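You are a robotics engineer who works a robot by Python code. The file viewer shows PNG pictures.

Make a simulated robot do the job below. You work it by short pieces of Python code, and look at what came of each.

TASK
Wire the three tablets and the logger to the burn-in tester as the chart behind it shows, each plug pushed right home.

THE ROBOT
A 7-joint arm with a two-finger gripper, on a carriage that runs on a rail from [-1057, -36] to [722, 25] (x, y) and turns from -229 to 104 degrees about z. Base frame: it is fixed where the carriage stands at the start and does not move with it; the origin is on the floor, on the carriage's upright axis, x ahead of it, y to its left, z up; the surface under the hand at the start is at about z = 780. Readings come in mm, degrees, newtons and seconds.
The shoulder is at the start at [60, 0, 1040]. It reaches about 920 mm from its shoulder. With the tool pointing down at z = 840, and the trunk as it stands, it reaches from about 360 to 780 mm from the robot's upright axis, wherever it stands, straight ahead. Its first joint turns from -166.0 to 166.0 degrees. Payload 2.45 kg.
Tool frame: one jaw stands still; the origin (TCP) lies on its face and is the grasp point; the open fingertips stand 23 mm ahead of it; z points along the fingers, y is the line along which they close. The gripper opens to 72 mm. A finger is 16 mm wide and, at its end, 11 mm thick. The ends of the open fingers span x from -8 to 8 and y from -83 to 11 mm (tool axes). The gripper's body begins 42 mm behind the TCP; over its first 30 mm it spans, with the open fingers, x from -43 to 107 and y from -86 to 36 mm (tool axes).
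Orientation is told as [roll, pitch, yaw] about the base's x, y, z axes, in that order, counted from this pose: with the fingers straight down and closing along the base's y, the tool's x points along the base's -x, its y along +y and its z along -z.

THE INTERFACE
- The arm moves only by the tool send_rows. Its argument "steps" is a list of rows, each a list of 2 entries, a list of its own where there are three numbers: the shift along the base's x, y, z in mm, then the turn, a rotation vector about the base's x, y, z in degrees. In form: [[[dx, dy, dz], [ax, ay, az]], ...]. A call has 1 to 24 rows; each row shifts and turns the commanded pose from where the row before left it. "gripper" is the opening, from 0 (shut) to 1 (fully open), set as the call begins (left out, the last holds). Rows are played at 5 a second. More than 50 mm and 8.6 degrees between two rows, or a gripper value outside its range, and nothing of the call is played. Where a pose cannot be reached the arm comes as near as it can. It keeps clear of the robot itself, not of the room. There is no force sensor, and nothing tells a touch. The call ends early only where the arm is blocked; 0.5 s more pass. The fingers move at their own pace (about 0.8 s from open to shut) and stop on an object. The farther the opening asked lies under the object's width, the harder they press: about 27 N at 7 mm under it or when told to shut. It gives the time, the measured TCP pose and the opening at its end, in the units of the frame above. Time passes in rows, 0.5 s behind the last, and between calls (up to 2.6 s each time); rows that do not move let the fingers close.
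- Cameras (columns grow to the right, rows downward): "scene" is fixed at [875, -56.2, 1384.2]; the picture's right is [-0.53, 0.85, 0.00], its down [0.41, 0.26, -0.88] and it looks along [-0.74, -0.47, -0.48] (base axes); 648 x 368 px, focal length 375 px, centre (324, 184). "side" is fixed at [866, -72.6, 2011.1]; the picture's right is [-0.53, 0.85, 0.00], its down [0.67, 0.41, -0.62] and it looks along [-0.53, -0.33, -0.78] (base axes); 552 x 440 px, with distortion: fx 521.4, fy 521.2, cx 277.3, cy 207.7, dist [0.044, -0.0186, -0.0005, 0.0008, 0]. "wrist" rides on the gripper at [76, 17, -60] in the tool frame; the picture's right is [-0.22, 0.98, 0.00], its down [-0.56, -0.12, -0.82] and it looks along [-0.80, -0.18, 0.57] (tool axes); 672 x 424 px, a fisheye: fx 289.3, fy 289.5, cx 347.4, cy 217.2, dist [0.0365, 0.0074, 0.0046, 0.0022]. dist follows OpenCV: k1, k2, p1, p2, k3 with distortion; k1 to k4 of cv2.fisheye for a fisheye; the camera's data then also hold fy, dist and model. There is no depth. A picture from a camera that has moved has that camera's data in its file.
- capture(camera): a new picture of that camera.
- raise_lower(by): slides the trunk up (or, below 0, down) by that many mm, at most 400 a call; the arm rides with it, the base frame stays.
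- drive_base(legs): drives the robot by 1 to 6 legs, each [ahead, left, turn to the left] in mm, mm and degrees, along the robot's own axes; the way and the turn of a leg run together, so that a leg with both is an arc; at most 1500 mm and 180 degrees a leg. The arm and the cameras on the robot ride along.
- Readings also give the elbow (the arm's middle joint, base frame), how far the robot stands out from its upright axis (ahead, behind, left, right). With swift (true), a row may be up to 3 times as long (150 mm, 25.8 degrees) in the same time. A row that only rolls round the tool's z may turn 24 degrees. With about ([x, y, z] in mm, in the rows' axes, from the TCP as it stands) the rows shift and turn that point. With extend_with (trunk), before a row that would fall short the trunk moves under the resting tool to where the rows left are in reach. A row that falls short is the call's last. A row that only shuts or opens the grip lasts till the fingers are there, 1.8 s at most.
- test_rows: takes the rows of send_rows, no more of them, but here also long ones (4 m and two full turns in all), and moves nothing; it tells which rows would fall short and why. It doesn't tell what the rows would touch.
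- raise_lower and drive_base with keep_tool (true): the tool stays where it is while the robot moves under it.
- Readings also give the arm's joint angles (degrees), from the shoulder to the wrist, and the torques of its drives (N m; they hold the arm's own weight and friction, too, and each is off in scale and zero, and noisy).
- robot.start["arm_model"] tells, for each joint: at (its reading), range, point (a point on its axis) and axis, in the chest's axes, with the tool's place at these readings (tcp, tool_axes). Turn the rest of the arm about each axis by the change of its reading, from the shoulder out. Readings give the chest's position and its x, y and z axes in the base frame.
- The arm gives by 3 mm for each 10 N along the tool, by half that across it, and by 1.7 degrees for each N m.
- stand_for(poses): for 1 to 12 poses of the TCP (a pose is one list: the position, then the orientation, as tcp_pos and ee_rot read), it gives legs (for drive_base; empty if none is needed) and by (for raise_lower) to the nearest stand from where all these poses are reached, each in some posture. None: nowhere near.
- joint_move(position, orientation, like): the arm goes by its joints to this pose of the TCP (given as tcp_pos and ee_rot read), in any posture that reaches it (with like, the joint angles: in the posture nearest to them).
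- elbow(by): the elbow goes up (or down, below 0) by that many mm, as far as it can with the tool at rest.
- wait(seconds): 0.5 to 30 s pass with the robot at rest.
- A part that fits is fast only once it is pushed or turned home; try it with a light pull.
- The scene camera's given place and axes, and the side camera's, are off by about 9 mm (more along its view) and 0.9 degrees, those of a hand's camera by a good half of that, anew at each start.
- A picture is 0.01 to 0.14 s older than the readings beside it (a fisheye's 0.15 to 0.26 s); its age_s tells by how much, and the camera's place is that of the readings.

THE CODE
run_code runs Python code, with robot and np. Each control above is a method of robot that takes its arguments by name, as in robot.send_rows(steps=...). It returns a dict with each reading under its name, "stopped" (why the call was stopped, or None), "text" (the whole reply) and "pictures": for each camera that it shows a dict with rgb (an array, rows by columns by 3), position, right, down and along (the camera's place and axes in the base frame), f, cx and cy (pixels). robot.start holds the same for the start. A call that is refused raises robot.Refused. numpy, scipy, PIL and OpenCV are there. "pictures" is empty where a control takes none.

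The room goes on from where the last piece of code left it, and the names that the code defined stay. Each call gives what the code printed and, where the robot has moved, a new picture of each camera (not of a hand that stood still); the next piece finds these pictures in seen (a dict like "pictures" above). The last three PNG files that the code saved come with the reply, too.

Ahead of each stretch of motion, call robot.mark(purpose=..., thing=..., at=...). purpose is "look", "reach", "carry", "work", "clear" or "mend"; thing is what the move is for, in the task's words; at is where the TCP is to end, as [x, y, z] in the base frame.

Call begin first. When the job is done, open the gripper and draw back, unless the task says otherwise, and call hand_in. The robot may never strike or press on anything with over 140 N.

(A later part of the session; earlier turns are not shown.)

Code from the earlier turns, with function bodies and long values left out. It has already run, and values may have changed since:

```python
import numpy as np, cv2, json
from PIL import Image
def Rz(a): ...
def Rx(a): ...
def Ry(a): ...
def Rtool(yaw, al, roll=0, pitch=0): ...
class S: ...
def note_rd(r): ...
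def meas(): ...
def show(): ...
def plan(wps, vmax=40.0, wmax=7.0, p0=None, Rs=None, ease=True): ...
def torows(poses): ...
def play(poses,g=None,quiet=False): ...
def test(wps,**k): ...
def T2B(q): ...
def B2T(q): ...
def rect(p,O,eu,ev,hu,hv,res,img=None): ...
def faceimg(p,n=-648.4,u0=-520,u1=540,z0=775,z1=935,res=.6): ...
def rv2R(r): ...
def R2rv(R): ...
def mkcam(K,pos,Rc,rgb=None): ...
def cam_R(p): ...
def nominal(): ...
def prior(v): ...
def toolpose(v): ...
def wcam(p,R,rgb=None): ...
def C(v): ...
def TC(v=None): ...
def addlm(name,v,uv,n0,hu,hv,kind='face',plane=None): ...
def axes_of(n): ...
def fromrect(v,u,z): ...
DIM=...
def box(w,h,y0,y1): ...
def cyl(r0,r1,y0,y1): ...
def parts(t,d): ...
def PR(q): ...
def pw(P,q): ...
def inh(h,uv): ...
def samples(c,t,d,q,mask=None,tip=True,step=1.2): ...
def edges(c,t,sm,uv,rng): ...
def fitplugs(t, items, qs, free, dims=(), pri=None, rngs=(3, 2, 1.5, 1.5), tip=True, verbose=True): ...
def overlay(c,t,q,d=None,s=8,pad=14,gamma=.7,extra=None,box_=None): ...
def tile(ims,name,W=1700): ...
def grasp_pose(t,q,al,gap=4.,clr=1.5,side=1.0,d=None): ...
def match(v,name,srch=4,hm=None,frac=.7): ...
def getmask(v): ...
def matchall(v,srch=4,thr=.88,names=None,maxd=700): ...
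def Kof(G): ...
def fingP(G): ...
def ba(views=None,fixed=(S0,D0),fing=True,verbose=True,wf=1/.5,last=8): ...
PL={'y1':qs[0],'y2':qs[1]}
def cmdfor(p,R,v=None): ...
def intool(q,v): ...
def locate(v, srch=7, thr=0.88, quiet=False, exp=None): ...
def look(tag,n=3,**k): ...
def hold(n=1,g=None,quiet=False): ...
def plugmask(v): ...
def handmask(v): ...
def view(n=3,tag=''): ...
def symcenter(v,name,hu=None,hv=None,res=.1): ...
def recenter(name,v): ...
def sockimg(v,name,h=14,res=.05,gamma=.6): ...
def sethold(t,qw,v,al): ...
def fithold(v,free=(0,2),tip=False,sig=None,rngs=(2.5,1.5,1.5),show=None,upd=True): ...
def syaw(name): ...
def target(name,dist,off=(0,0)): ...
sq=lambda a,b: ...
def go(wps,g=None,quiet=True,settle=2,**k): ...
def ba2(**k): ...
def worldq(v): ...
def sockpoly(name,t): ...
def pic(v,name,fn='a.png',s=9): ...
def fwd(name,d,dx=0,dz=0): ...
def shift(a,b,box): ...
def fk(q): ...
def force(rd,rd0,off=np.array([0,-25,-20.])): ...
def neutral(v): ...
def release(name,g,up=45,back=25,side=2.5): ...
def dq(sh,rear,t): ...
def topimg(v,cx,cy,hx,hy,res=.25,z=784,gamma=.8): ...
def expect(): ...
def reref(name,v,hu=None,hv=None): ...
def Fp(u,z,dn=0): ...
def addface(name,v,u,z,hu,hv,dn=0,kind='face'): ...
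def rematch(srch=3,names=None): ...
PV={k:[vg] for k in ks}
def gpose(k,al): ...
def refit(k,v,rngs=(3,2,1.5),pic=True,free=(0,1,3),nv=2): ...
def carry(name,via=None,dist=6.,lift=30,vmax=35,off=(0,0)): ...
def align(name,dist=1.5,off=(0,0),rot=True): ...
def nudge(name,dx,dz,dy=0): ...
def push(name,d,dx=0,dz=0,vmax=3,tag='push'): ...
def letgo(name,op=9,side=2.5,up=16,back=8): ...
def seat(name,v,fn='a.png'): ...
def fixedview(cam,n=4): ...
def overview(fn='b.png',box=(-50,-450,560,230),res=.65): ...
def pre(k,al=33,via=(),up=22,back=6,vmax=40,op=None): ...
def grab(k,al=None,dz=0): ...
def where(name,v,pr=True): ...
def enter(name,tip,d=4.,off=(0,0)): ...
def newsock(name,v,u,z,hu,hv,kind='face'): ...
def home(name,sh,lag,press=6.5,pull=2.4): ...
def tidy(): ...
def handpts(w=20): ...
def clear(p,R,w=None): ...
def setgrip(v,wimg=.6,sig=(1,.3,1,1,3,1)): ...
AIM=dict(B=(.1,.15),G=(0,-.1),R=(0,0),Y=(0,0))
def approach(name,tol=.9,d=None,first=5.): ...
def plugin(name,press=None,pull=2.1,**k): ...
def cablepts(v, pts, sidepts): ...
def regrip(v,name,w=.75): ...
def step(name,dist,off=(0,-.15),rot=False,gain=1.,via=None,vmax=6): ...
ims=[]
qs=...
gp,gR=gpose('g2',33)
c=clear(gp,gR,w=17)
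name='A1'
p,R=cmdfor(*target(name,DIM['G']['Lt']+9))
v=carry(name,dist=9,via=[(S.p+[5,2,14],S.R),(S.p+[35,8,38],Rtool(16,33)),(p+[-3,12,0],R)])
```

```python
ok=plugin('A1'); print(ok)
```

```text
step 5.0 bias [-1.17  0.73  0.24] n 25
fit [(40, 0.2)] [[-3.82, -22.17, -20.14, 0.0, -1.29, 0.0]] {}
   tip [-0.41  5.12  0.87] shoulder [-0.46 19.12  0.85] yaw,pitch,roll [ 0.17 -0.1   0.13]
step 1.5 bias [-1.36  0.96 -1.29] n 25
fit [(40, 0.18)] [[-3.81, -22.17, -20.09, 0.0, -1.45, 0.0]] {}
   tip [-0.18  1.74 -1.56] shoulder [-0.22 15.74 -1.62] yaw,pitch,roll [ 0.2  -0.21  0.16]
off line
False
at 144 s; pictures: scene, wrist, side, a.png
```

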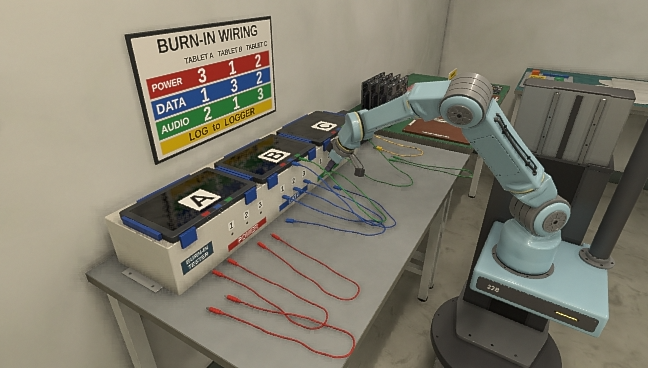

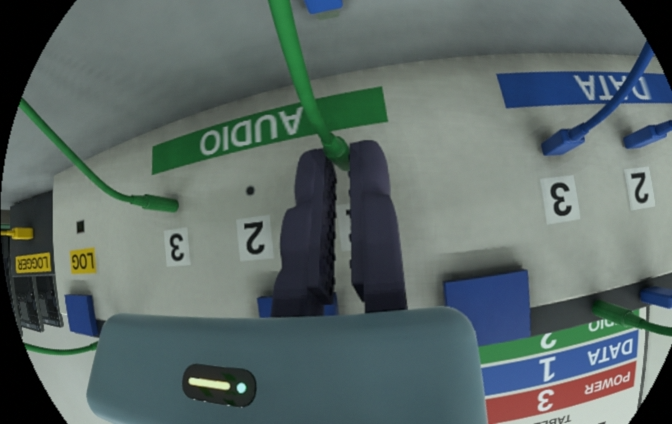

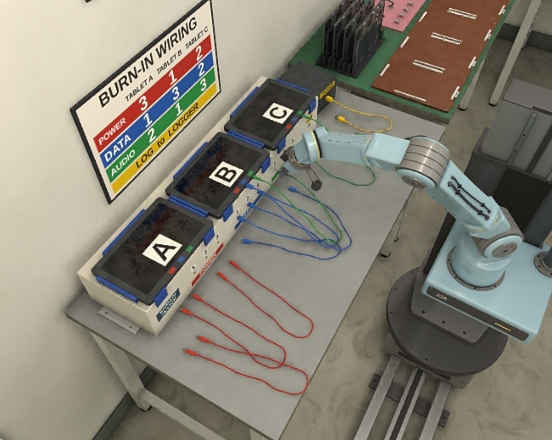

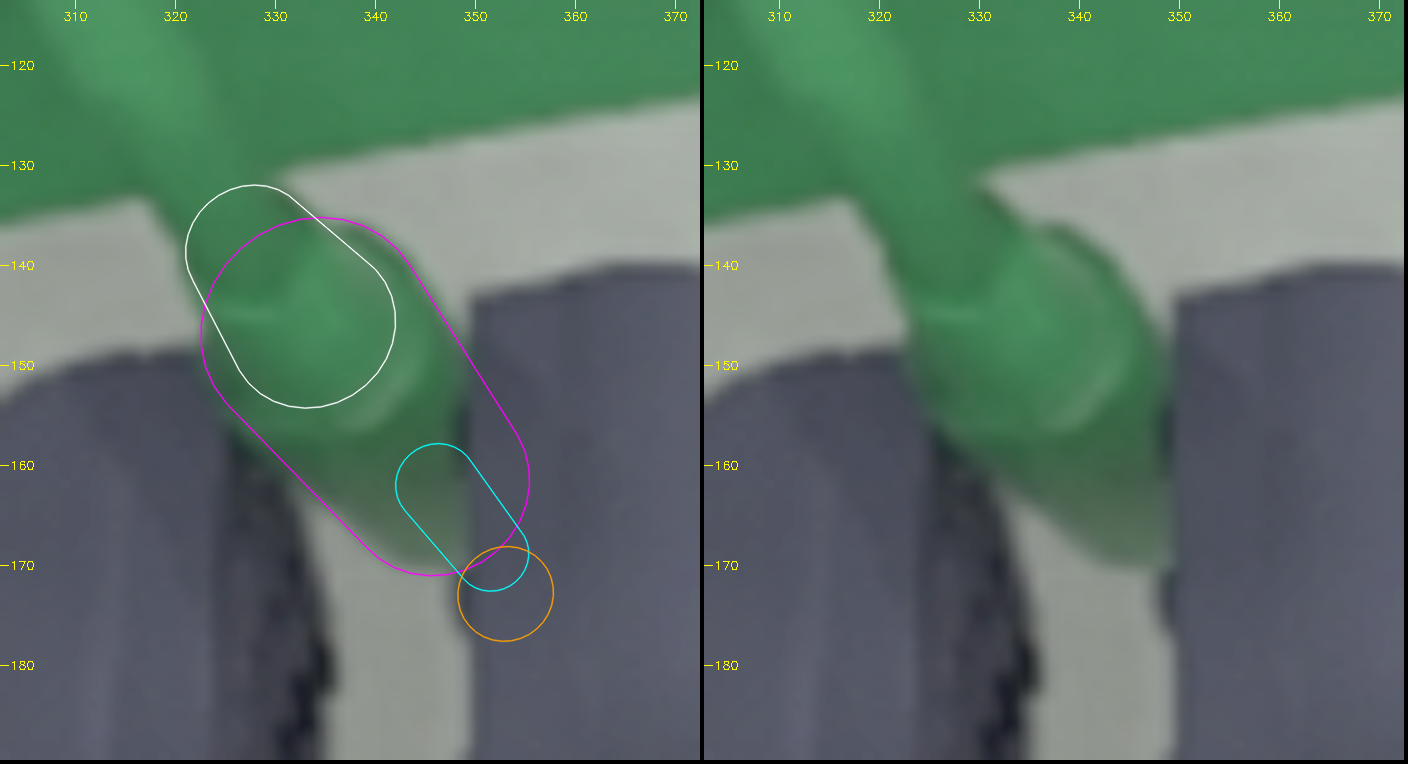

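```python
def finish(name,tip,press=None,pull=2.1,d=None):
    t=S.held['t']; off=AIM[t]; d=d or dict(B=5.5,G=4,R=4.5,Y=5)[t]
    robot.mark(purpose='work',thing=S.thing,at=fwd(name,tip[1]+DIM[t]['Lt']).round().tolist())
    err=tip[[0,2]]-off; o=np.array(off)+.25*err
    tip,sh,e,lag,F=S.last=enter(name,tip,d,off=o); S.qin=fithold(S.views[-1],free=(0,2,4),sig=[1,.3,1,1,10,1],upd=False)
    if tip[1]>-1.5 or abs(S.qin[2]-S.held['q'][2])>.7: print('not clearly in'); pic(S.views[-1],name,s=10); return False
    ok,sh,lag=S.last=home(name,sh,lag,press=press or dict(B=8.5,G=6.5,R=8,Y=8.5)[t],pull=pull); return ok
def plugin(name,tol=.9,first=5.,**k):
    t=S.held['t']; off=AIM[t]
    if first: tip,sh,e=step(name,first,off=off,rot=True); tip,sh,e=step(name,1.8,off=off)
    else: tip,sh,e=where(name,S.views[-1])
    if abs(tip[[0,2]]-off).max()>tol: tip,sh,e=step(name,1.0,off=off)
    pic(S.views[-1],name,s=10)
    if abs(tip[[0,2]]-off).max()>tol: print('off line'); return False
    return finish(name,tip,**k)
print(AIM)
ok=plugin('A1',first=None); print(ok)
```

```text
{'B': (0.1, 0.15), 'G': (0, -0.1), 'R': (0, 0), 'Y': (0, 0)}
   tip [-0.18  1.74 -1.56] shoulder [-0.22 15.74 -1.62] yaw,pitch,roll [ 0.2  -0.21  0.16]
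step 1.0 bias [-1.97 -0.35 -1.06] n 25
fit [(40, 0.15)] [[-3.8, -22.17, -20.18, 0.0, -1.17, 0.0]] {}
   tip [-0.66 -0.28  0.02] shoulder [-0.7  13.72  0.02] yaw,pitch,roll [ 0.17 -0.02  0.15]
in lag [0.33 0.51 0.56] F [ 0.6 -1.2  0.1]
   tip [ 0.16 -3.46  0.44] shoulder [ 0.12 10.54  0.45] yaw,pitch,roll [0.18 0.06 0.16]
fit [(40, 0.13)] [[-3.8, -22.17, -20.14, 0.0, -1.29, 0.0]] {}
home lag [0.55 5.63 0.8 ] F [  1.2 -15.3  -0.4] w 8.6
   tip [  0.1  -14.6    0.02] shoulder [ 0.12 -0.6   0.21] yaw,pitch,roll [-0.08  0.77  0.16]
   tab res {}
fit [(40, 0.16)] [[-3.83, -22.17, -19.68, 0.0, -2.63, 0.0]] {}
pull lag [ 0.52 -1.8   0.37] F [1.7 4.2 1.4] w 8.6
   tip [  0.11 -14.59   0.08] shoulder [ 0.09 -0.59  0.08] yaw,pitch,roll [ 0.07 -0.01  0.31]
HOLDS
True
at 148 s; pictures: scene, wrist, side, a.png
```

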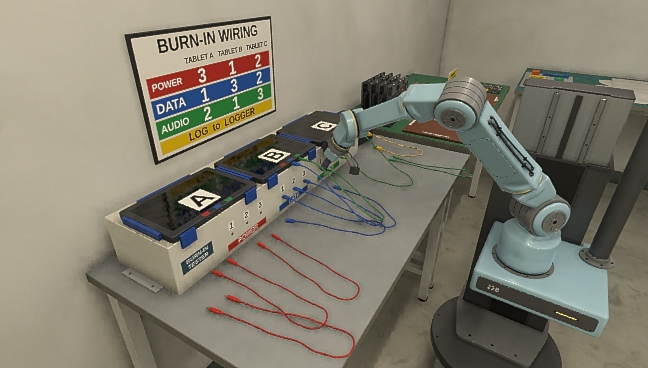

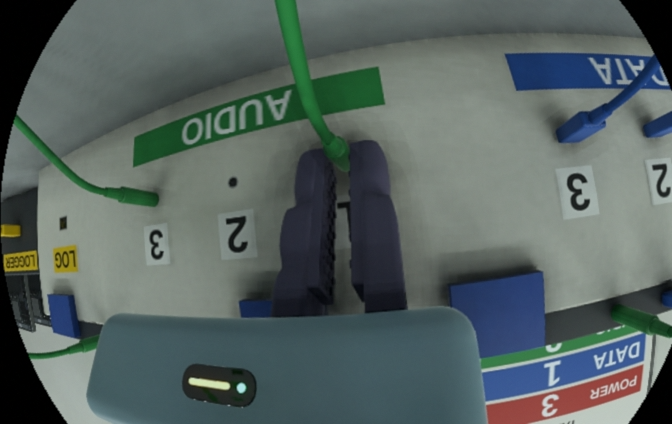

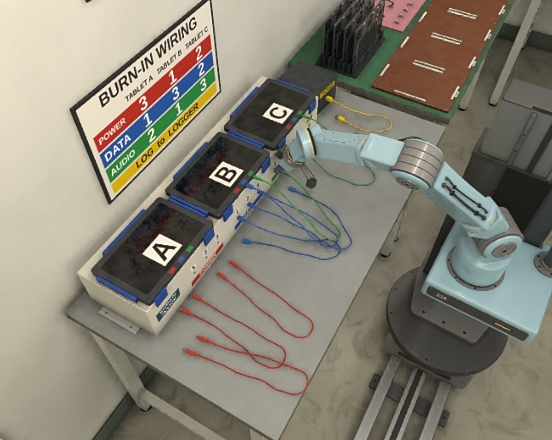

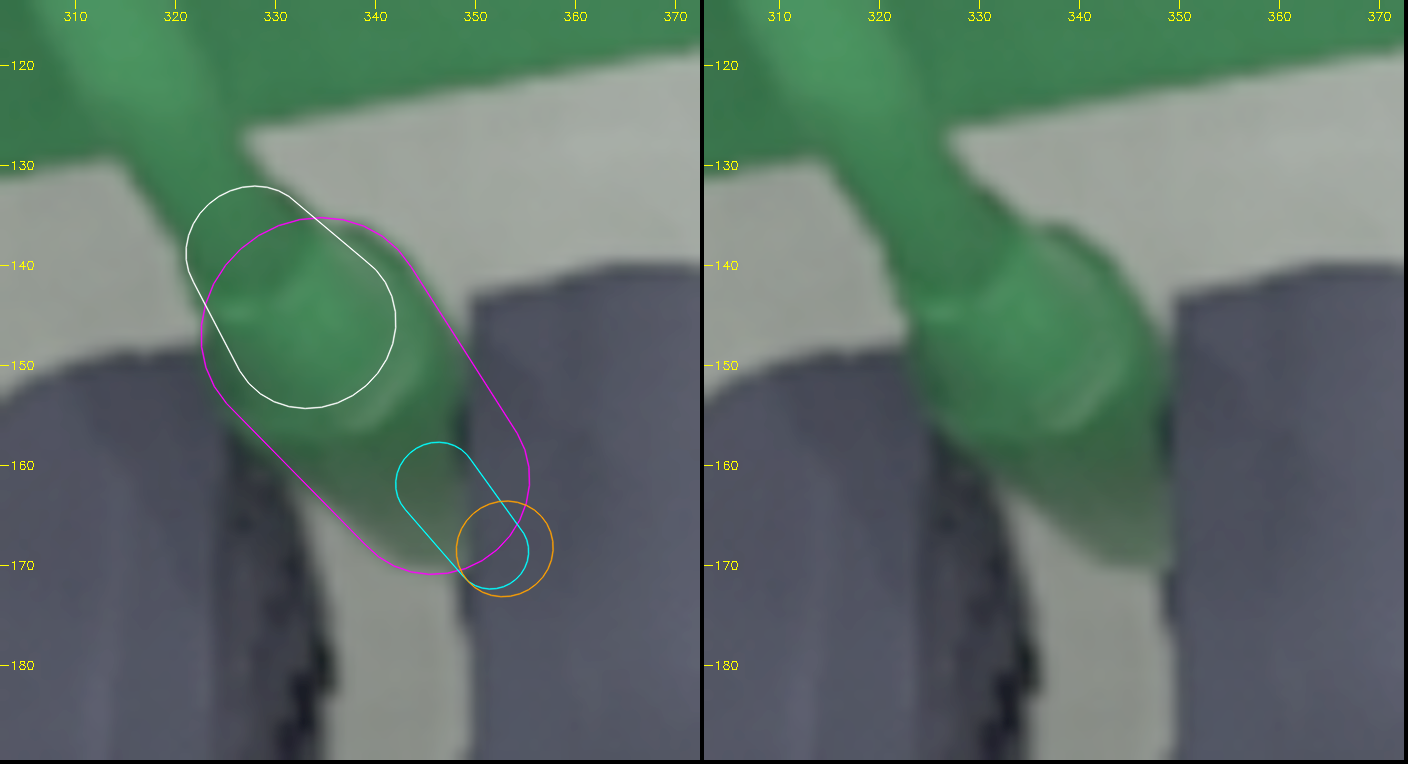

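```python
w=letgo('A1',op=9,side=3)
go(w+[(np.array([-62,-560,890.]),Rtool(1,24))],vmax=30,settle=3); v=look('A1 out'); ims=seat('A1',v)
PV['b6']=[]; refit('b6',v,nv=1,pic=False)
tile(list(ims)+[overlay(C(v),'B',PL['b6'],s=7,pad=14)[0]],'a.png')
overview(box=(-60,-500,250,200),res=0.5)
```

```text
loc A1 out 27 true [ -64.49 -561.14  890.11] -cmd [-2.49 -1.14  0.11] [ 0.36 -0.05  0.19] -read [ 0.15 -0.18  0.77 -0.01  0.01 -0.01] rms 0.05 sd [0.07 0.04 0.05]
seat A1 [-0.05 -0.53  0.  ] yaw -0.8 n [30]
fit [(63, 0.03)] [[-47.43, -590.59, 783.6, 0.52, 0.0, 0.0]] {}
  moved [-0.11 -0.26  0.    0.6   0.    0.  ]
at 151 s; pictures: scene, wrist, side, a.png, b.png
```

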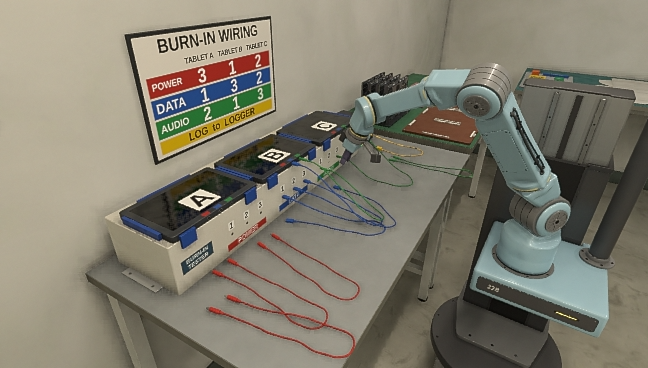

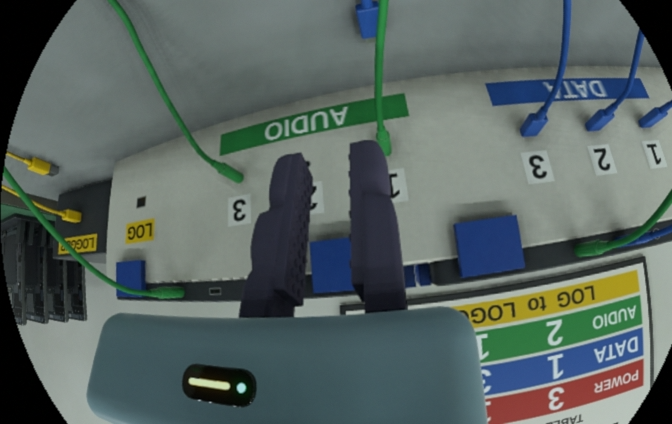

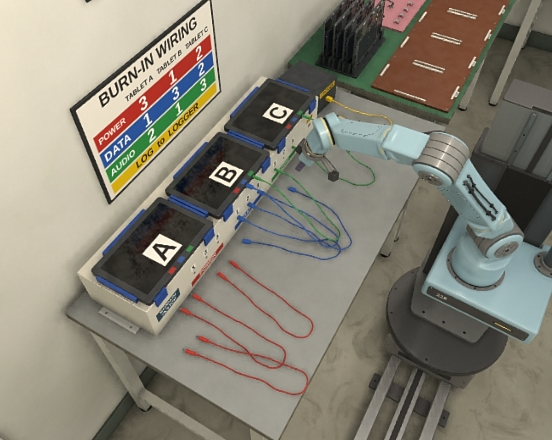

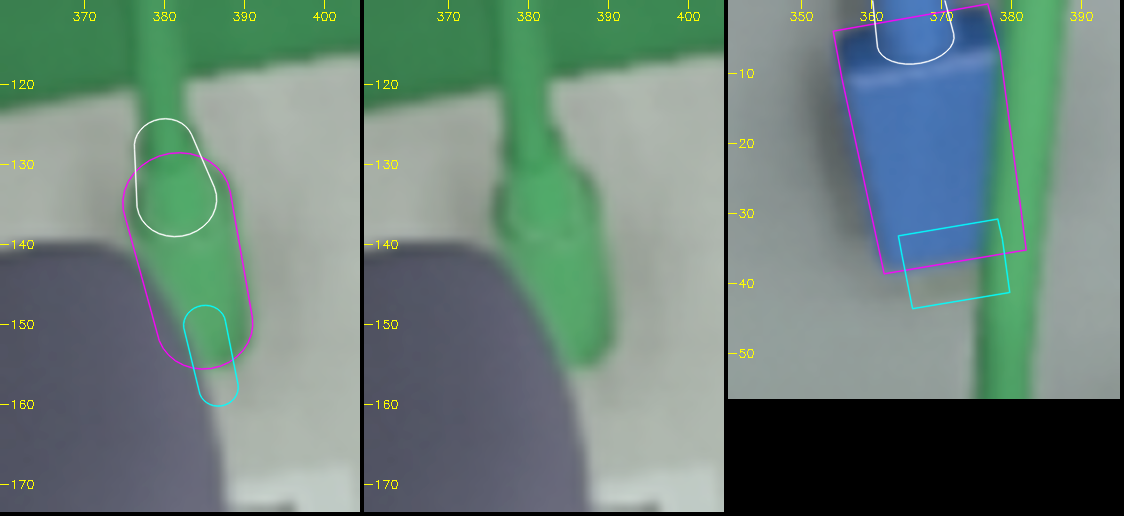

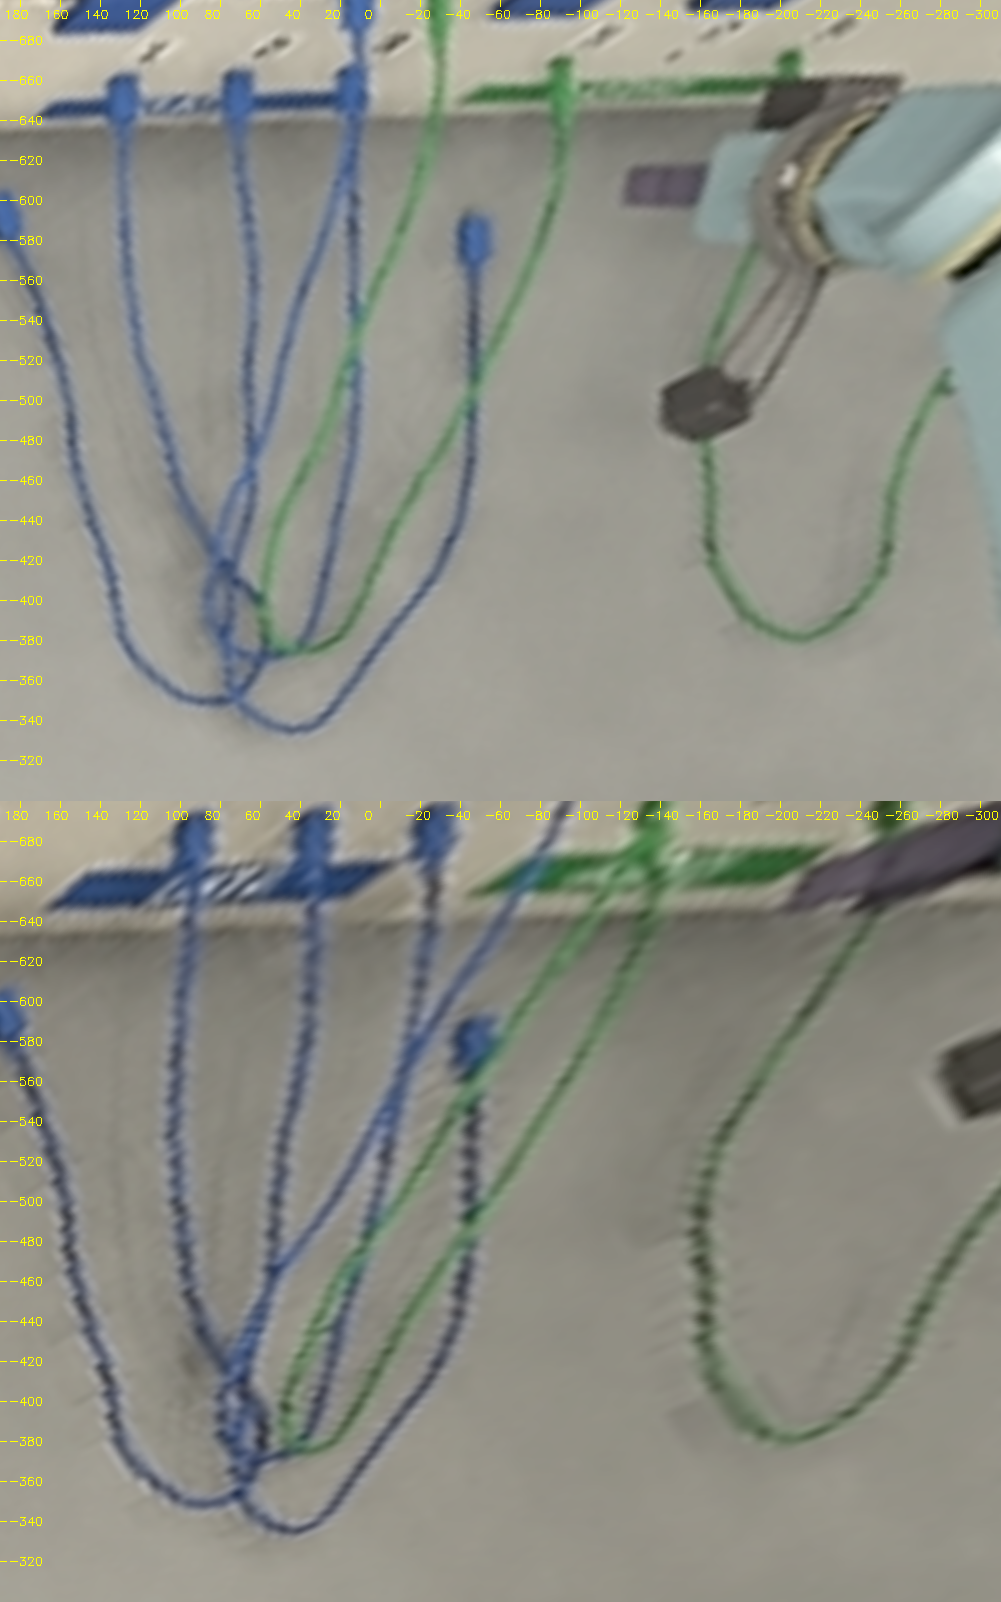

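```python
S.thing='blue data plug for tablet C'
gp,gR=gpose('b6',33); print(gp,clear(gp,gR,w=19),clear(gp+[0,6,16],gR,w=19))
v=pre('b6',via=[(np.array([-70,-560,845.]),Rtool(.5,31)),(np.array([-66,gp[1]+6,gp[2]+19]),gR)],up=16,vmax=25)
```

```text
[ -40.3820083  -568.29370695  805.14653534] {'face': 56.5} {'face': 62.5}
loc b6 pre 22 true [ -41.7  -562.15  819.42] -cmd [-3.75 -1.   -1.62] [0.06 0.25 0.3 ] -read [ 0.38 -0.06 -0.15  0.06  0.05 -0.02] rms 0.15 sd [0.08 0.06 0.05]
fit [(62, 0.16), (75, 0.16)] [[-47.29, -590.82, 783.6, 0.65, 0.0, 0.0]] {}
  moved [ 0.14 -0.23  0.    0.13  0.    0.  ]
at 153 s; pictures: scene, wrist, side, a.png
```

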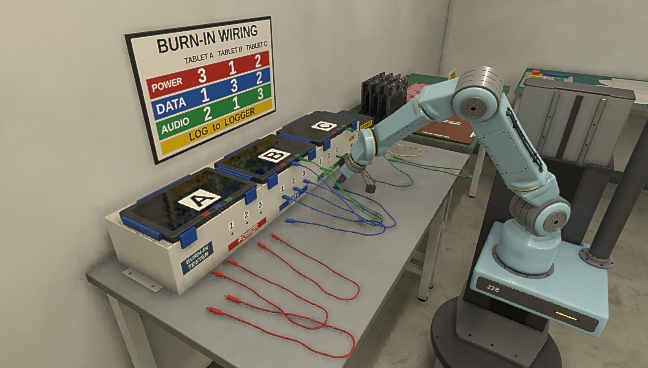

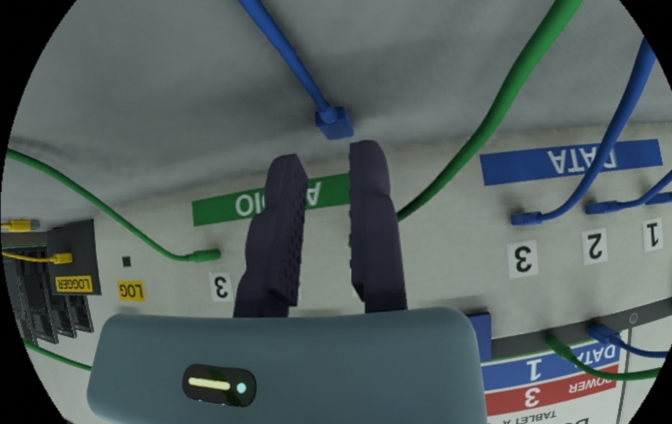

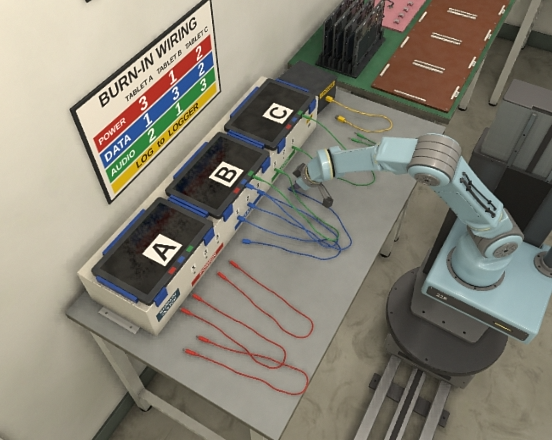

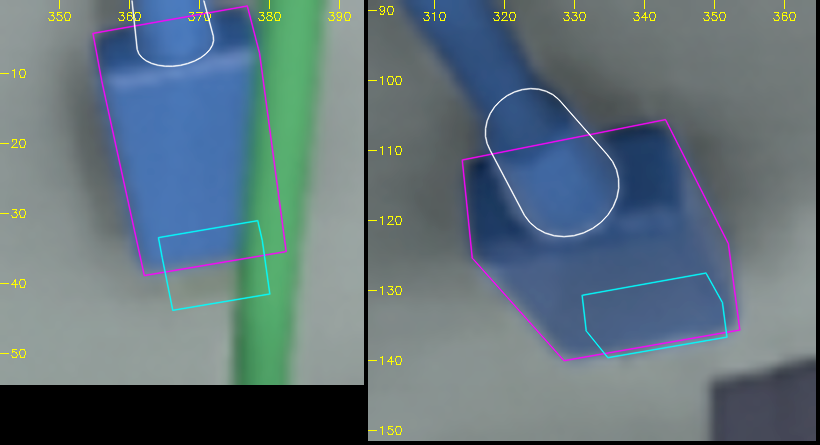

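```python
e=grab('b6')
assert e[2]<1.2 and 10.8<S.rd['grip_width']<12
S.tmouth=S.rd['time_s']+.1
name='Cb'; p,R=cmdfor(*target(name,DIM['B']['Lt']+9)); print(p,clear(p,R,w=11.5),clear(p+[0,-16,0],R,w=11.5),clear(p+[3,-16,0],R,w=19))
v=carry(name,dist=9,via=[(S.p+[-3,0,14],S.R),(S.p+[-35,2,55],S.R),(np.array([-135,-575,920.]),R),(p+[2,14,0],R)])
regrip(v,name,.9); where(name,v); pic(v,name)
```

```text
t 154.5 tcp [ -39.1 -567.3  806.1] dev [-2.56  0.21 -0.67] [-0.04 -0.    0.31] w 11.0 stop None q [47.2, 34.7, -38.8, 108.9, 51.1, 18.2, -40.4] tq [-1.96, -16.52, -4.62, -7.25, -0.01, -0.54, -0.08]
  tcp-goal [1.09 0.27 0.9 ] n 15
held [ -5.65 -22.5  -22.44   0.     0.04   0.  ] [0.05 0.04 0.19]
fit [(50, 0.16)] [[-5.62, -22.5, -22.07, 0.0, -0.83, 0.0]] {}
[-178.19652053 -611.42126833  941.20395366] {'Cg': 17.8, 'face': 18.4} {'Cg': 17.2, 'face': 2.4} {'Cg': 12.7, 'face': 2.3}
t 156.8 tcp [-180.4 -612.8  939.2] dev [-2.2  -1.38 -2.  ] [ 0.16 -0.1   0.19] w 11.0 stop None q [60.3, 30.2, -47.9, 91.8, 32.2, 46.8, -49.7] tq [-0.94, -15.36, -4.82, -8.64, 0.17, -0.49, -0.04]
loc Cb 9 26 true [-180.42 -612.21  939.73] -cmd [-2.22 -0.79 -1.48] [ 0.27 -0.01  0.19] -read [-0.02  0.7   0.14  0.07  0.06  0.02] rms 0.06 sd [0.05 0.04 0.05]
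fit [(52, 0.11)] [[-5.65, -22.5, -21.94, 0.0, -1.23, 0.0]] {}
   tip [ 0.44  9.01 -0.58] shoulder [ 0.45 15.41 -0.6 ] yaw,pitch,roll [-0.07 -0.17 -0.09]
at 157 s; pictures: scene, wrist, side, a.png
```

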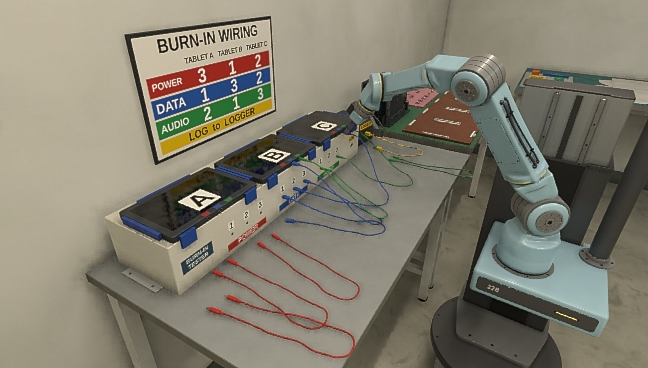

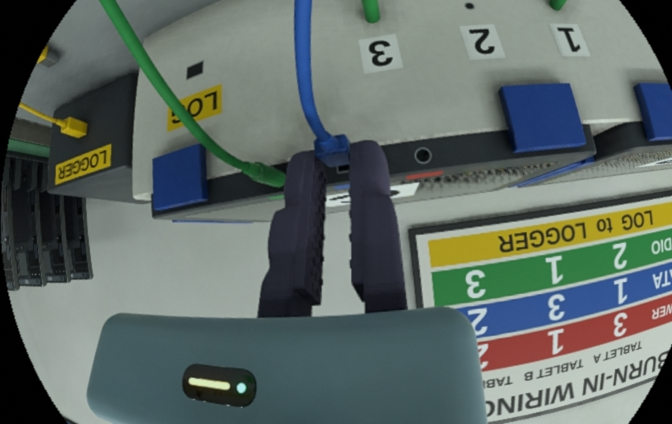

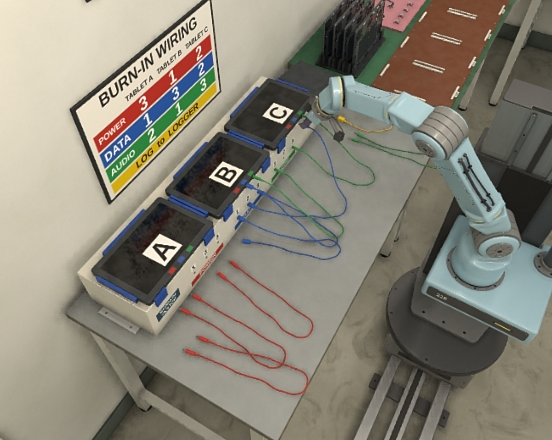

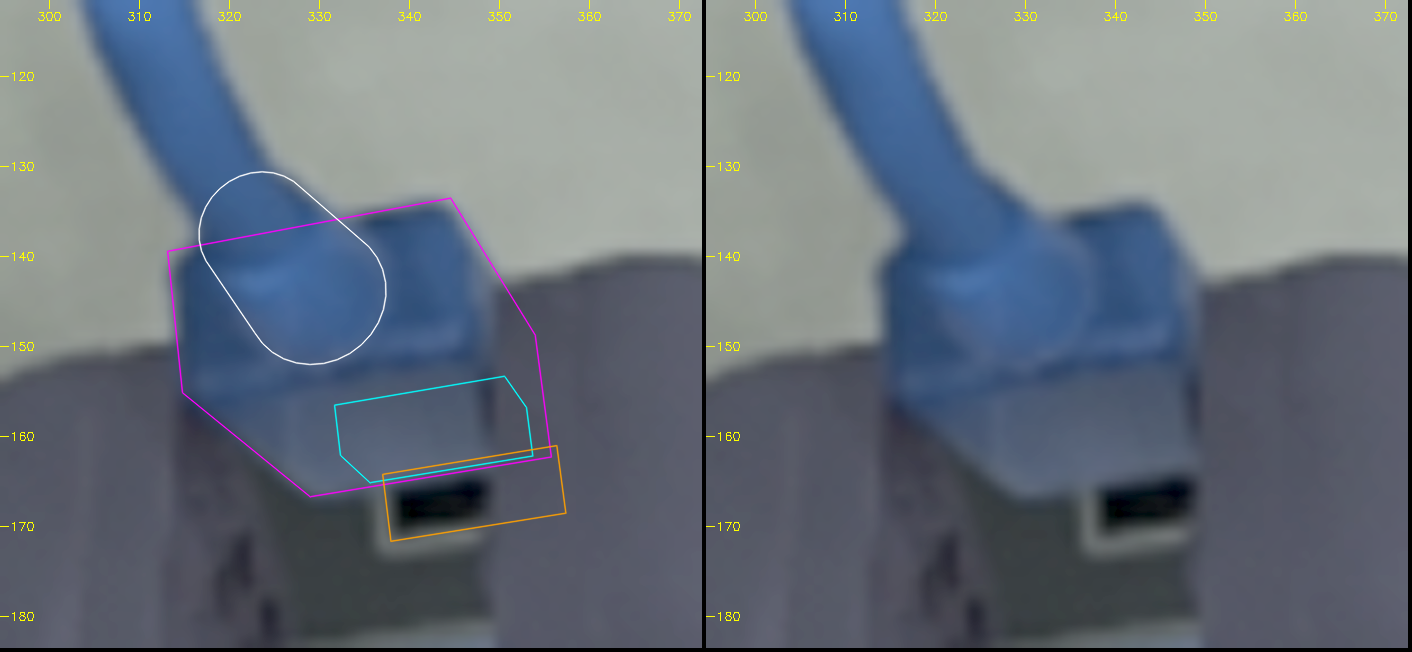

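```python
ok=plugin('Cb'); print(ok)
```

```text
step 5.0 bias [-1.96 -0.67 -1.43] n 26
fit [(51, 0.06)] [[-5.66, -22.5, -22.03, 0.0, -0.95, 0.0]] {}
   tip [0.37 5.06 0.2 ] shoulder [ 0.38 11.46  0.2 ] yaw,pitch,roll [-0.08  0.02 -0.12]
step 1.8 bias [-1.61 -0.66 -1.43] n 26
fit [(50, 0.11)] [[-5.67, -22.5, -22.08, 0.0, -0.87, 0.0]] {}
   tip [0.43 1.78 0.11] shoulder [0.44 8.18 0.12] yaw,pitch,roll [-0.07  0.08 -0.1 ]
in lag [0.16 3.76 0.09] F [-0.4 -6.2  2. ]
   tip [ 0.28 -1.6   0.07] shoulder [0.3  4.8  0.12] yaw,pitch,roll [-0.21  0.4  -0.12]
fit [(51, 0.17)] [[-5.6, -22.5, -21.62, 0.0, -2.13, 0.0]] {}
home lag [0.28 7.16 0.89] F [ -1.7 -22.5   1.5] w 11.0
   tip [ 0.1  -7.45  0.45] shoulder [ 0.13 -1.05  0.57] yaw,pitch,roll [-0.33  1.09 -0.25]
   tab res {'Cr': [0.2, -0.2]}
fit [(50, 0.15)] [[-5.82, -22.5, -22.49, 0.0, 0.09, 0.0]] {}
pull lag [ 0.19 -1.16  0.36] F [ 0.4  6.4 -0.8] w 11.0
   tip [ 0.06 -7.12  0.69] shoulder [ 0.06 -0.72  0.64] yaw,pitch,roll [-0.02 -0.37  0.01]
SLIPPED
False
at 162 s; pictures: scene, wrist, side, a.png
```

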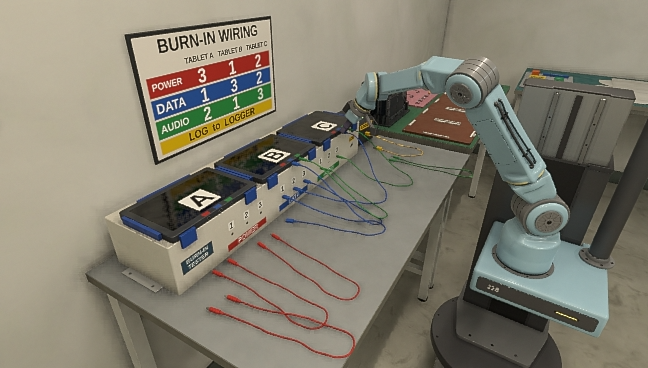

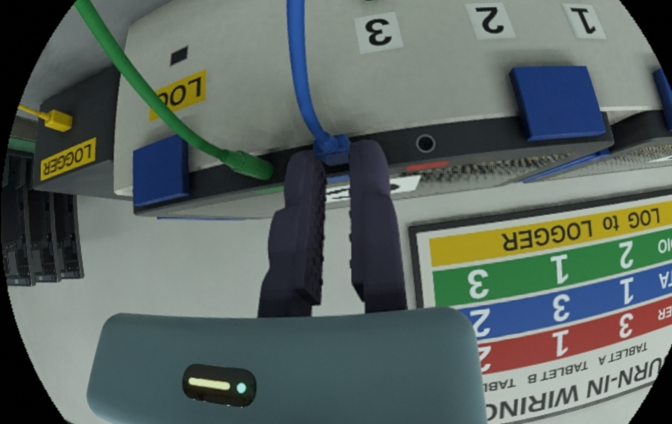

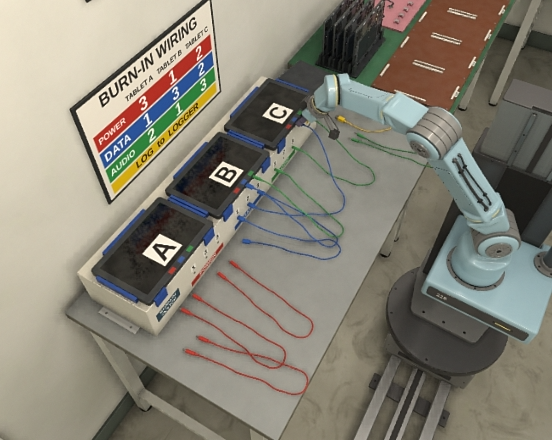

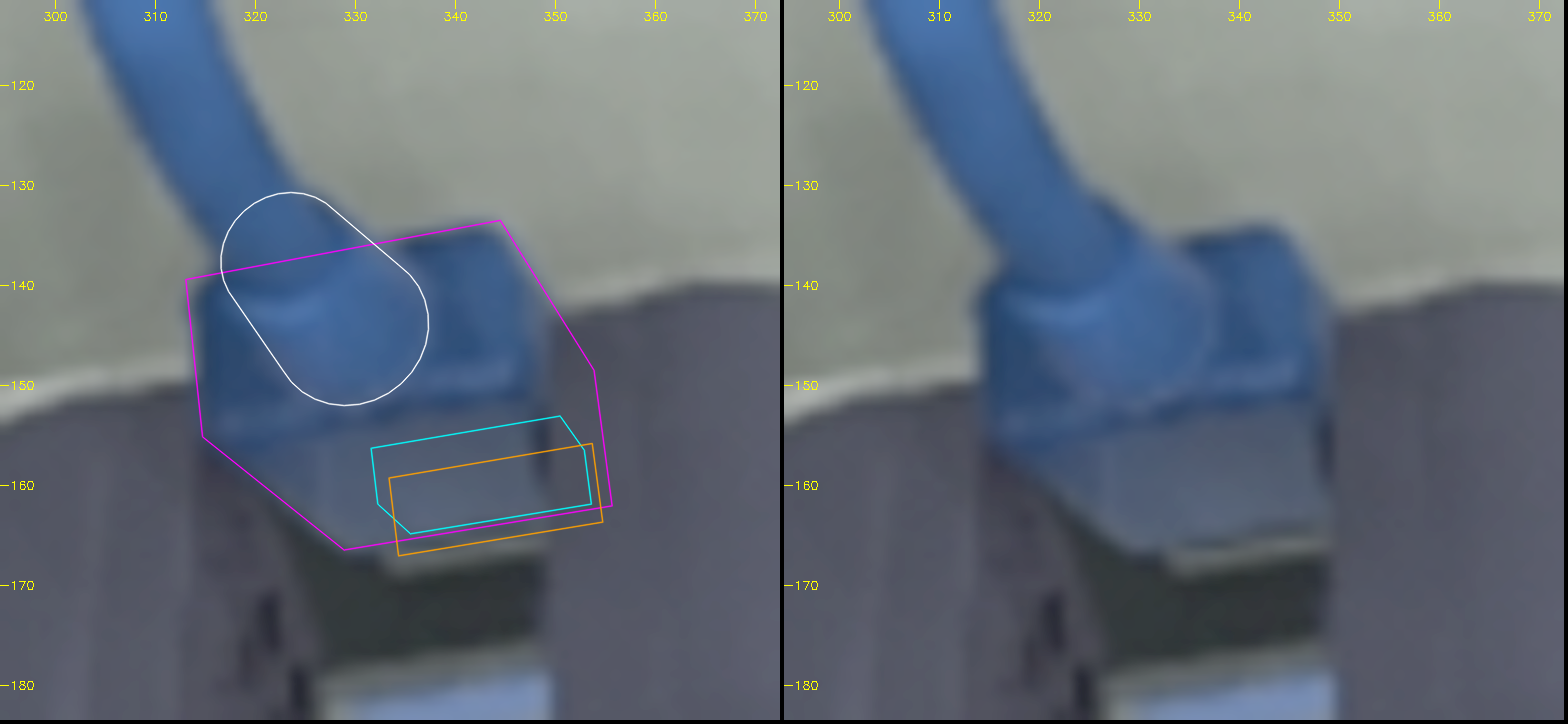

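```python
w=letgo('Cb',op=7.5,side=3)
go(w+[(S.p+[32,62,36],Rtool(2,25))],vmax=30,settle=3); v=look('Cb out'); ims=seat('Cb',v); ims2=seat('Cg',v); tile(list(ims)+list(ims2),'a.png')
print(S.p)
```

```text
loc Cb out 35 true [-146.71 -566.36  977.26] -cmd [-2.   -0.9  -0.67] [0.14 0.28 0.07] -read [ 0.45  0.81 -0.25  0.05  0.08 -0.03] rms 0.08 sd [0.07 0.05 0.07]
seat Cb [ 0.02 -0.8   0.  ] yaw 1.0 n [33]
seat Cg [-0.23 -0.83  0.  ] yaw 0.0 n [53]
[-144.70947563 -565.4644631   977.93500161]
at 165 s; pictures: scene, wrist, side, a.png
```

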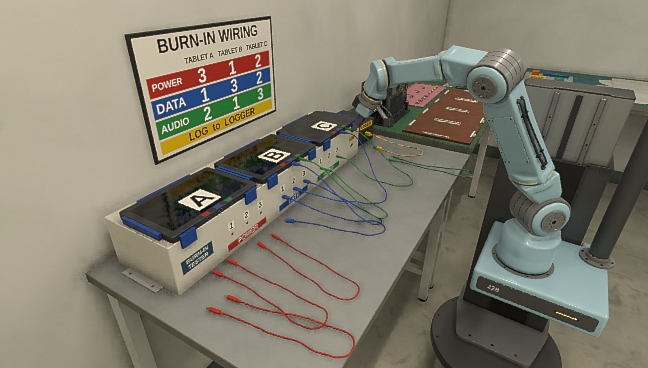

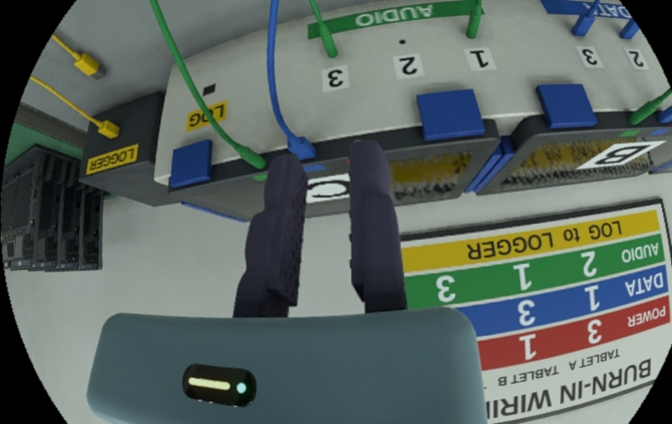

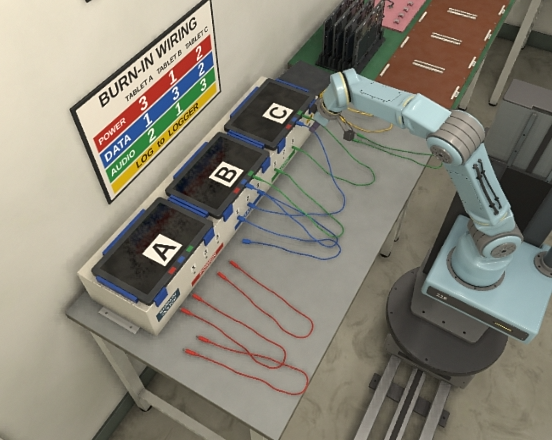

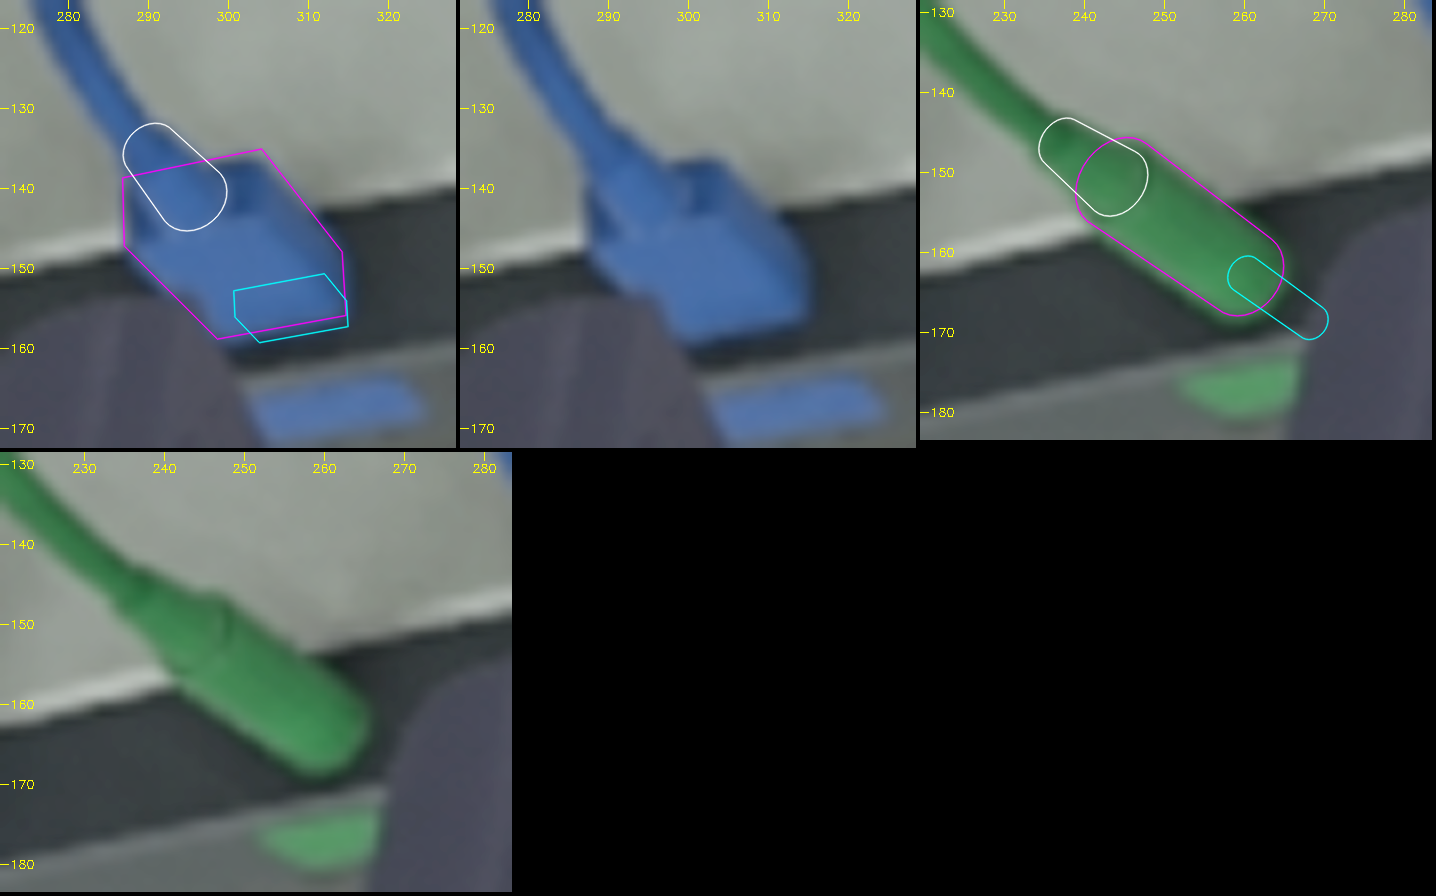

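```python
S.thing='red power plug for POWER 1'
robot.mark(purpose='reach',thing=S.thing,at=[322,-577,805])
r=robot.drive_base(legs=[[460,16,0]]); note_rd(r); S.p,S.R=meas(); print(r['text'][:900])
v=look('right side')
Image.fromarray(faceimg(C(v),n=S.G['fn'],u0=150,u1=500,res=.25)).save('a.png')
overview(box=(340,-460,260,210),res=0.5)
```

```text
time_s: 167.7
tcp_pos: [307.7, -550.5, 977.2]
ee_rot: [-0.2, -25.0, -87.8]
grip_width: 19.1
joint angles: [50.1, 26.3, -55.4, 91.1, 16.8, 60.1, -42.1]
joint torques: [-1.29, -13.53, -4.64, -8.43, 0.06, -0.51, -0.13]
elbow: [397.3, -164.0, 1195.3]
trunk travel left (down, up): [-323.0, 267.0]
robot x, y, heading: [235.1, 9.5, -0.0]
stands out: [704.0, 1503.0, 219.0, 578.0]
chest position: [232.1, 8.1, 840.5]
chest axes: [[1.0, 0.0014, 0.0001], [-0.0014, 1.0, -0.0001], [-0.0001, 0.0001, 1.0]]
loc right side 27 true [ 309.42 -550.15  976.92] -cmd [ 1.72  0.35 -0.28] [0.14 0.13 0.06] -read [ 1.33  0.13 -0.22  0.07  0.1   0.02] rms 0.21 sd [0.07 0.1  0.09]
at 168 s; pictures: scene, wrist, side, a.png, b.png
```

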